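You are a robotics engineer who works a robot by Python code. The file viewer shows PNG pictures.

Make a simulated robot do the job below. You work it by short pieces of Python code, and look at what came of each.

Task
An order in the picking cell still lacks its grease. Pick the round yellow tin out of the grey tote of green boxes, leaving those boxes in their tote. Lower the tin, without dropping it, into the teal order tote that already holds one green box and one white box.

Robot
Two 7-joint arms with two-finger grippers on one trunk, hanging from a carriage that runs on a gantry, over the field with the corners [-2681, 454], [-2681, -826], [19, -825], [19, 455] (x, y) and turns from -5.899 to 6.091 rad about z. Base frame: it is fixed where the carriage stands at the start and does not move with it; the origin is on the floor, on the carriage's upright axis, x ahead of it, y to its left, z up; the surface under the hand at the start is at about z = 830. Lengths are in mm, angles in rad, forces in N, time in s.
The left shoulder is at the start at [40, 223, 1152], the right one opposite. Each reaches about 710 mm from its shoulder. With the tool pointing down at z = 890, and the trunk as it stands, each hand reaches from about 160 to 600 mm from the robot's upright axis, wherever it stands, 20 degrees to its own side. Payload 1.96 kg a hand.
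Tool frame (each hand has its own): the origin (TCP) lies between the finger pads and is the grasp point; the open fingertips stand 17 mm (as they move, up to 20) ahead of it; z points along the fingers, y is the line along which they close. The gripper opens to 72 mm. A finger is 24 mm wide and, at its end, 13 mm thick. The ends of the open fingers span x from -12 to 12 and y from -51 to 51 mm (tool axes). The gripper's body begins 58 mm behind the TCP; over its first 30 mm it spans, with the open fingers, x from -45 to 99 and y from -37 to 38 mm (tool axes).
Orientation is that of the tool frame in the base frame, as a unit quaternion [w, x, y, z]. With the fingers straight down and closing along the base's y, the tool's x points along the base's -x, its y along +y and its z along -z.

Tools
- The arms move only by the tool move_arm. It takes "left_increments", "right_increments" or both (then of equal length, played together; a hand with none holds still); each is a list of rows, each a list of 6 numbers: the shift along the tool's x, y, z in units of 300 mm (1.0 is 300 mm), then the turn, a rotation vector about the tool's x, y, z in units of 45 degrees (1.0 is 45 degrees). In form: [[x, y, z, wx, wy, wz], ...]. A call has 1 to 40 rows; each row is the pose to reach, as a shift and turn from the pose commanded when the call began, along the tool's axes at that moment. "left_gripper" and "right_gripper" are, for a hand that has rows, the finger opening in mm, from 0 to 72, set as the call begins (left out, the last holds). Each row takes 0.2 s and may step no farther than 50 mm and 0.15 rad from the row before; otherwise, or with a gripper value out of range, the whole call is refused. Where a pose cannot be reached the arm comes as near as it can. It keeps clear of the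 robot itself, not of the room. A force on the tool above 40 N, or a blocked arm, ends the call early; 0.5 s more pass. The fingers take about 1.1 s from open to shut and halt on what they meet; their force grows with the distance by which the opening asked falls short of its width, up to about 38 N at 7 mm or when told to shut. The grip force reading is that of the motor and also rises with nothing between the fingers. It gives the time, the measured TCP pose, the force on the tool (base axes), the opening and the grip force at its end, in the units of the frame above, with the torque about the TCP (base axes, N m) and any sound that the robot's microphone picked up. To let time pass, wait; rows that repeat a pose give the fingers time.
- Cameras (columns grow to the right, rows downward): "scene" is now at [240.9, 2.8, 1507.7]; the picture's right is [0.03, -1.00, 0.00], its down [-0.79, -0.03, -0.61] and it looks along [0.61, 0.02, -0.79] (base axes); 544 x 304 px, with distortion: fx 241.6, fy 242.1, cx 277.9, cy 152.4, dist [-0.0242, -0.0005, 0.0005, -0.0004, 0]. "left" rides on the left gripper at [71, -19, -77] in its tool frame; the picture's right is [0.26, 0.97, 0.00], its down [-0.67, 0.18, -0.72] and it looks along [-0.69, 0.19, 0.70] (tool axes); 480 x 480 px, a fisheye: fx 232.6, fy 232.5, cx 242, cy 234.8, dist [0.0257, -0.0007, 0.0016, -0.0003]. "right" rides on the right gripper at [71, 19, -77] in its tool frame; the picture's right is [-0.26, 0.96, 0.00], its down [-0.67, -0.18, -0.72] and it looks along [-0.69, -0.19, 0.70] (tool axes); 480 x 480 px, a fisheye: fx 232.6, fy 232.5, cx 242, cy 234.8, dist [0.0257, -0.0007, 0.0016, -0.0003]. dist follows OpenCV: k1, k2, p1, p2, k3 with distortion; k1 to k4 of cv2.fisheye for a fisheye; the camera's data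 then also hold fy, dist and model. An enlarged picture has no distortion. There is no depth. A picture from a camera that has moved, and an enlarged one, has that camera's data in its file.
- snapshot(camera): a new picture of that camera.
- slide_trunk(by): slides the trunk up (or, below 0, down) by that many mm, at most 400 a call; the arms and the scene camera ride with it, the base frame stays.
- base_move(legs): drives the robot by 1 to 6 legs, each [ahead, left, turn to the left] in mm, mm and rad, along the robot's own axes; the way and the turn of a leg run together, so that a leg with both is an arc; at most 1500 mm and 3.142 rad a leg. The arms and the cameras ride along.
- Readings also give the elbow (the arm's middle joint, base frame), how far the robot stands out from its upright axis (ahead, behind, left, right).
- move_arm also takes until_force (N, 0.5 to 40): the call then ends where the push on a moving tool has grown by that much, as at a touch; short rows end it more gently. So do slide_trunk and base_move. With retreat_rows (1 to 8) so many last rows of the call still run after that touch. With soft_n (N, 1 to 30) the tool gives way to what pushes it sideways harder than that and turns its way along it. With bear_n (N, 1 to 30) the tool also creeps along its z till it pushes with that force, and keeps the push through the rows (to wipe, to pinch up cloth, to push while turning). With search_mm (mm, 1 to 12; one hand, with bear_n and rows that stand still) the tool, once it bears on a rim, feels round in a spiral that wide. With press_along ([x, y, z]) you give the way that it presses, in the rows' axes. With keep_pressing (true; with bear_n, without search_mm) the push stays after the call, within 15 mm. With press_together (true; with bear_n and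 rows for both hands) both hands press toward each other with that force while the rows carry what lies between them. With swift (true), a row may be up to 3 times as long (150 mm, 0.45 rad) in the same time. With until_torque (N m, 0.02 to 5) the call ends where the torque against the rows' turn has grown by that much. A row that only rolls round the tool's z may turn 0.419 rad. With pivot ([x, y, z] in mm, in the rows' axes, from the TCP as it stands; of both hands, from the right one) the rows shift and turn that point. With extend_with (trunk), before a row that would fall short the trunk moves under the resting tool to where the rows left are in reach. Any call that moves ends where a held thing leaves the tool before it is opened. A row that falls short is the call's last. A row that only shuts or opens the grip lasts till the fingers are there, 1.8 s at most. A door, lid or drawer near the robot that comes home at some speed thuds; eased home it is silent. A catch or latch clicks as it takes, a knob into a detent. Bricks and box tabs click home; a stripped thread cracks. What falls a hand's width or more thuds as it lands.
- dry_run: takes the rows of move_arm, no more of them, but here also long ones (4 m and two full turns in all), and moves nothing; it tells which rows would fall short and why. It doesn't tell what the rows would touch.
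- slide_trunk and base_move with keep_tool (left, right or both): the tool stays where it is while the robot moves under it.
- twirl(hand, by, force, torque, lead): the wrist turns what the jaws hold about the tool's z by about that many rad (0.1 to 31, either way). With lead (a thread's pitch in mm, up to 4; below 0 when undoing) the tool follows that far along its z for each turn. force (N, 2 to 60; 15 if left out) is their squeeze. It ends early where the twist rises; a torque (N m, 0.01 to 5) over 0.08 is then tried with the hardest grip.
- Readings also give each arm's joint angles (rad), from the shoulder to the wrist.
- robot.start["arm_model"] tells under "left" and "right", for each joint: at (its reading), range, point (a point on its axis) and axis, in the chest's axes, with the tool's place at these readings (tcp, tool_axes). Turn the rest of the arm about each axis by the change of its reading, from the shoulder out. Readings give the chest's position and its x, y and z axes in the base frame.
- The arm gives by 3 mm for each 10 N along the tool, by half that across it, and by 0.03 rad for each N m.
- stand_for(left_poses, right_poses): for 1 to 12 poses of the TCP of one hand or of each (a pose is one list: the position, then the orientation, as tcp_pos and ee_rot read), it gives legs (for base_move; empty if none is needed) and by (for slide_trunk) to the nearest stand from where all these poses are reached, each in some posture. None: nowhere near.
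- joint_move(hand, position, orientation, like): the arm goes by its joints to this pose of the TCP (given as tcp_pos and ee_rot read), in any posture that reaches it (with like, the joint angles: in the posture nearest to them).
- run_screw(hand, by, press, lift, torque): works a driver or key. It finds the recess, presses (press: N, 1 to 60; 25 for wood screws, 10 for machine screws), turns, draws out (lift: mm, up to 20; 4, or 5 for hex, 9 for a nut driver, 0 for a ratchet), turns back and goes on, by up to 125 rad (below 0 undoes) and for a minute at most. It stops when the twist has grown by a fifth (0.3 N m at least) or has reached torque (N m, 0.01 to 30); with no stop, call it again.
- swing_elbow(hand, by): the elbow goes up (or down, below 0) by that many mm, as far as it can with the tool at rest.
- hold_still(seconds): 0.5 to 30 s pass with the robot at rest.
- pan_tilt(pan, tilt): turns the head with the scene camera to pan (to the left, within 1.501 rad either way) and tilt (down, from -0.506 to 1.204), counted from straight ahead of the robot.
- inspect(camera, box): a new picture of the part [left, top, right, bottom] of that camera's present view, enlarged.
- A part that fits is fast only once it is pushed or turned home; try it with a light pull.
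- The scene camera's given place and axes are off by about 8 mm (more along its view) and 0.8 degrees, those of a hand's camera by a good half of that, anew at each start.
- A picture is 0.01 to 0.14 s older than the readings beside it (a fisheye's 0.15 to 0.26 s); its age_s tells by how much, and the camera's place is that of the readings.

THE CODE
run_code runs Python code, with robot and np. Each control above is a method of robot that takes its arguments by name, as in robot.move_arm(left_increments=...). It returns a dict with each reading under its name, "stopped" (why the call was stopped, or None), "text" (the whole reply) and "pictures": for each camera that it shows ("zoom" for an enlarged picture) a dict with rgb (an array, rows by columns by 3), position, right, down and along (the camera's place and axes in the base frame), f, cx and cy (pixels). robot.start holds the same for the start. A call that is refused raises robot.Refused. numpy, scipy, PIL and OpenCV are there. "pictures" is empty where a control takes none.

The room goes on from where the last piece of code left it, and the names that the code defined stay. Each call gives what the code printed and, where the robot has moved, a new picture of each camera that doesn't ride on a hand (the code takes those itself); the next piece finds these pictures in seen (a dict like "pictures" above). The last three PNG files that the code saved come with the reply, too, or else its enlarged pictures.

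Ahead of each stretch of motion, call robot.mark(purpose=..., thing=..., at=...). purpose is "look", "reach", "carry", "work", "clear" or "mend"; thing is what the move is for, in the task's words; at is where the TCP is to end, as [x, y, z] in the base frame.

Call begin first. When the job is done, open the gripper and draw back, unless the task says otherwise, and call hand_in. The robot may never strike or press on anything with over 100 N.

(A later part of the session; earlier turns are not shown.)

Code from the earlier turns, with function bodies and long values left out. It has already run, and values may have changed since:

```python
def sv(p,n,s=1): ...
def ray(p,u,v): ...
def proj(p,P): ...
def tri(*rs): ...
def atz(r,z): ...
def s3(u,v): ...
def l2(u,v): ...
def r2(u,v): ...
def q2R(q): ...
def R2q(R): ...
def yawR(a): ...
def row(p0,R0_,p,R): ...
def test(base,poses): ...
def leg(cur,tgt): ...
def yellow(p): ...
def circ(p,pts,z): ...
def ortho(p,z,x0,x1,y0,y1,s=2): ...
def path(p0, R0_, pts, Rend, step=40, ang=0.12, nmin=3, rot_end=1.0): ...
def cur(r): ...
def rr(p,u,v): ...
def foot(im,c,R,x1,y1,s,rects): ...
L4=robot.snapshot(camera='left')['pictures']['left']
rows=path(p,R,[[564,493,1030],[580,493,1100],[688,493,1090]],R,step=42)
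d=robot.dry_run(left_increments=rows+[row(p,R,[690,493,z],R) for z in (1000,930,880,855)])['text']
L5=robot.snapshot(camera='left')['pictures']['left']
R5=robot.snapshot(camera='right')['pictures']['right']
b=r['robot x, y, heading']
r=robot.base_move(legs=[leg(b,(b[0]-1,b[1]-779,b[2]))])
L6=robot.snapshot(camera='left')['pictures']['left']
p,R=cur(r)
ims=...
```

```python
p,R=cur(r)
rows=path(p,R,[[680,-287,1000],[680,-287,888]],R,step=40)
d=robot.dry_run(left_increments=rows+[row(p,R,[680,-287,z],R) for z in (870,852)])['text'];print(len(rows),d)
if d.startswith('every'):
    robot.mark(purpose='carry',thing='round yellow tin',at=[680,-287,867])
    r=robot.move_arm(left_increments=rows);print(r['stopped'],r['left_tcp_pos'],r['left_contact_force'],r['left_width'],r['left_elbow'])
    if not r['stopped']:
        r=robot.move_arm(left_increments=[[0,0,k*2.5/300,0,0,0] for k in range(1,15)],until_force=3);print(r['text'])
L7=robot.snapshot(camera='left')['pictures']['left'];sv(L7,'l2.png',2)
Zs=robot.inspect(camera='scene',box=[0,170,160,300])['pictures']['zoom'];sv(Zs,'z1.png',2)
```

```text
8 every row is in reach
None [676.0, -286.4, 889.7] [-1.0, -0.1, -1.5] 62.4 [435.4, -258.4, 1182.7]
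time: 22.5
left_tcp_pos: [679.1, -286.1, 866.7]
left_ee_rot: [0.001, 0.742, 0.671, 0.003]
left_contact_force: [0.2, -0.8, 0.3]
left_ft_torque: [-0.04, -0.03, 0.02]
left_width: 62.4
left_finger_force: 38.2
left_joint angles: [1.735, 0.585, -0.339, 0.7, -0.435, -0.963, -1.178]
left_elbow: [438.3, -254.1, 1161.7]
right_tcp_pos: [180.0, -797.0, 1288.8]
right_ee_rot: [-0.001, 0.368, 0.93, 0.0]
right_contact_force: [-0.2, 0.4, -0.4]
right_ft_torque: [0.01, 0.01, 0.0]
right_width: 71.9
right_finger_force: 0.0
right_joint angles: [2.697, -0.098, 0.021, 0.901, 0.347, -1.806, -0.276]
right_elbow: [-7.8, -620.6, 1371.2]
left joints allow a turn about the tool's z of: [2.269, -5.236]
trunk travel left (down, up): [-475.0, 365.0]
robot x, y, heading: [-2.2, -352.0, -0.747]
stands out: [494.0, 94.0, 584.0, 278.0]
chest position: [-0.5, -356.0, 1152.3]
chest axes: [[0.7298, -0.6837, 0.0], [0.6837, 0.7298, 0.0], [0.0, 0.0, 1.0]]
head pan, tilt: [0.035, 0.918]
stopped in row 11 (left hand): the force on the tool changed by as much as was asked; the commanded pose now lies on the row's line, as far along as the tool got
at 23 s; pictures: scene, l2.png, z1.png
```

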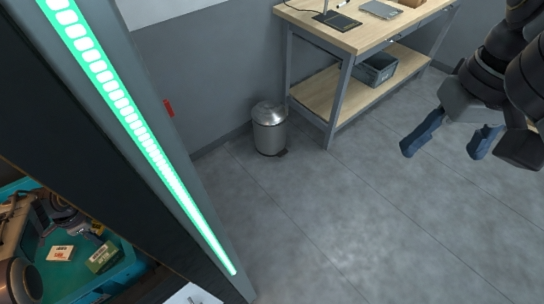

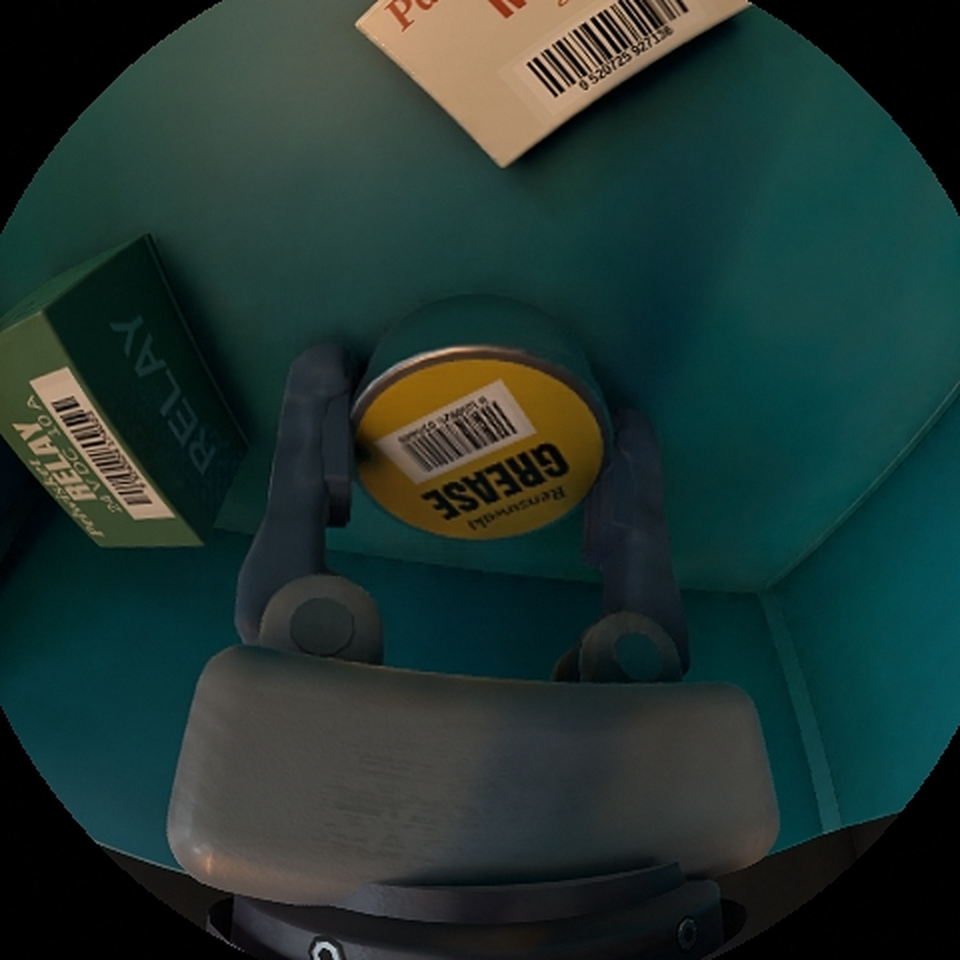

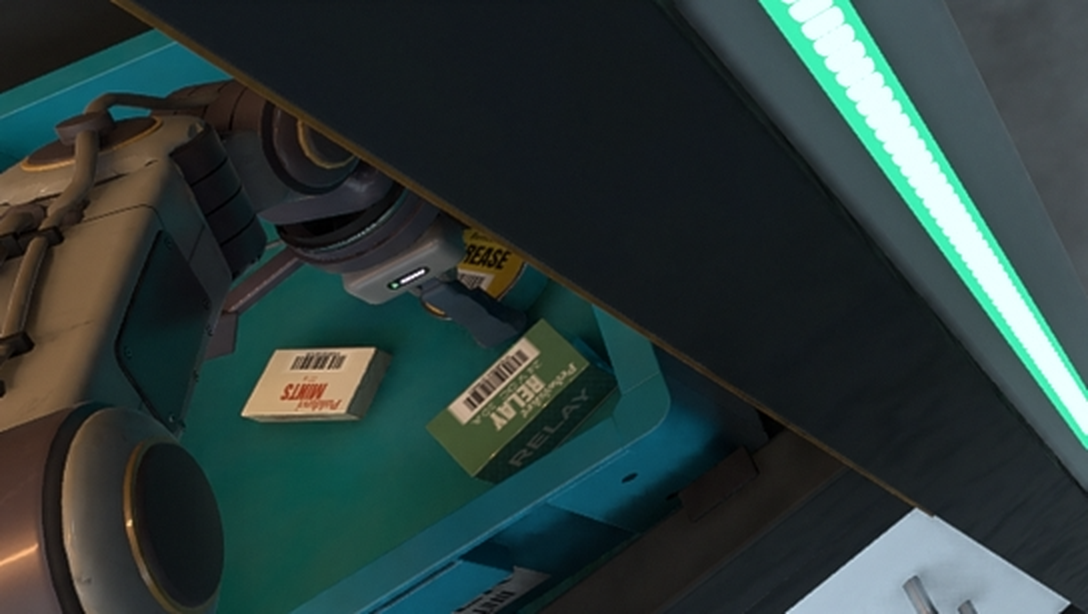

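```python
p,R=cur(r)
robot.mark(purpose='clear',thing='round yellow tin',at=[600,-250,1140])
r=robot.move_arm(left_increments=[[0]*6],left_gripper=72);print(r['stopped'],r['left_width'],r['left_contact_force'])
if r['left_width']>70:
    rows=path(p,R,[[p[0],p[1],1000],[p[0],p[1],1100],[600,-250,1140]],R,step=42)
    r=robot.move_arm(left_increments=rows);print(r['text'])
L8=robot.snapshot(camera='left')['pictures']['left'];sv(L8,'l2.png',2)
Zs=robot.inspect(camera='scene',box=[0,170,160,300])['pictures']['zoom'];sv(Zs,'z1.png',2)
print(circ(L8,yellow(L8),869))
```

```text
None 71.8 [-0.6, -0.5, 0.0]
time: 26.1
left_tcp_pos: [600.5, -250.5, 1138.9]
left_ee_rot: [0.001, 0.742, 0.671, 0.003]
left_contact_force: [-0.8, -0.2, 0.6]
left_ft_torque: [-0.02, 0.02, 0.03]
left_width: 71.8
left_finger_force: 0.1
left_joint angles: [2.651, 0.276, -0.838, 1.306, -0.627, -1.246, -1.171]
left_elbow: [338.5, -244.4, 1358.8]
right_tcp_pos: [180.0, -797.0, 1288.8]
right_ee_rot: [0.0, 0.367, 0.93, 0.0]
right_contact_force: [-0.2, 0.1, -0.6]
right_ft_torque: [0.01, -0.02, -0.01]
right_width: 71.9
right_finger_force: 0.0
right_joint angles: [2.697, -0.098, 0.021, 0.901, 0.347, -1.806, -0.276]
right_elbow: [-7.8, -620.6, 1371.2]
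left joints allow a turn about the tool's z of: [2.443, -5.585]
trunk travel left (down, up): [-475.0, 365.0]
robot x, y, heading: [-2.2, -352.0, -0.747]
stands out: [479.0, 94.0, 557.0, 278.0]
chest position: [-0.6, -356.1, 1152.4]
chest axes: [[0.7298, -0.6837, 0.0], [0.6837, 0.7298, 0.0], [0.0, 0.0, 1.0]]
head pan, tilt: [0.035, 0.918]
(array([ 673.1, -284.1]), np.float64(56.3), np.float64(0.21))
at 26 s; pictures: scene, l2.png, z1.png
```

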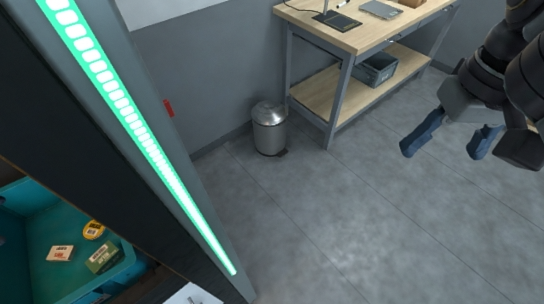

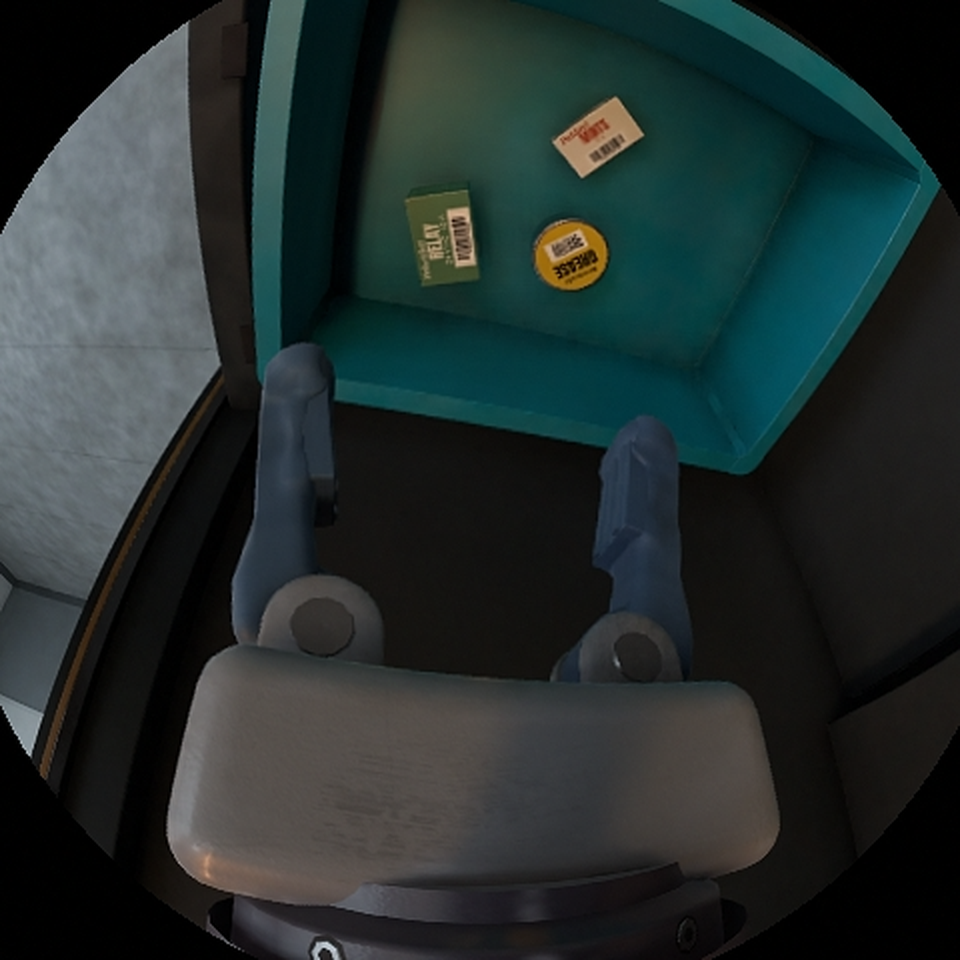

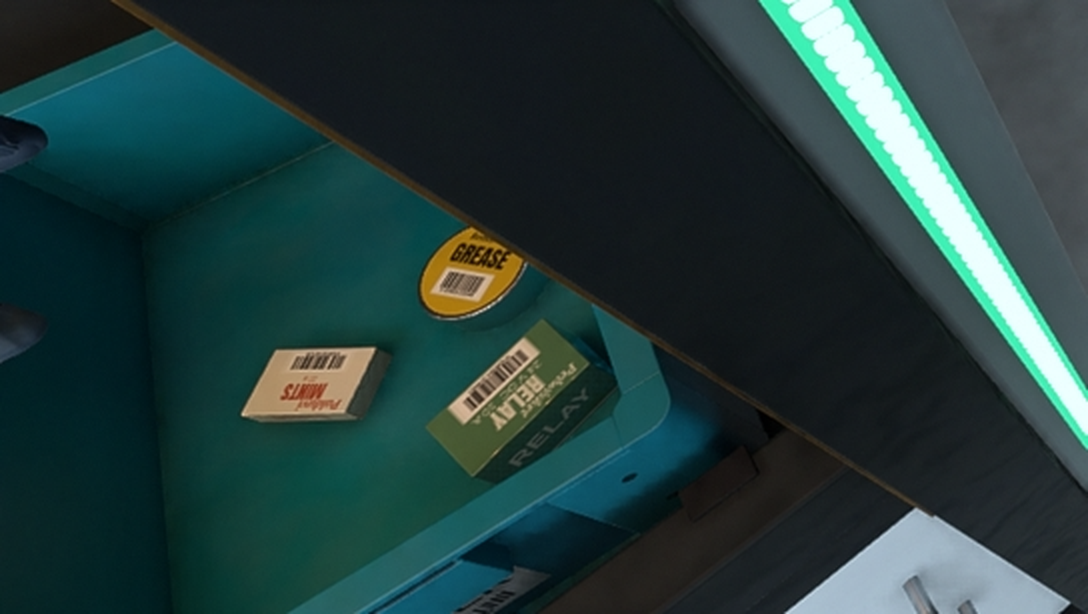

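Request:
hand_in()

```text
Handed in.
```

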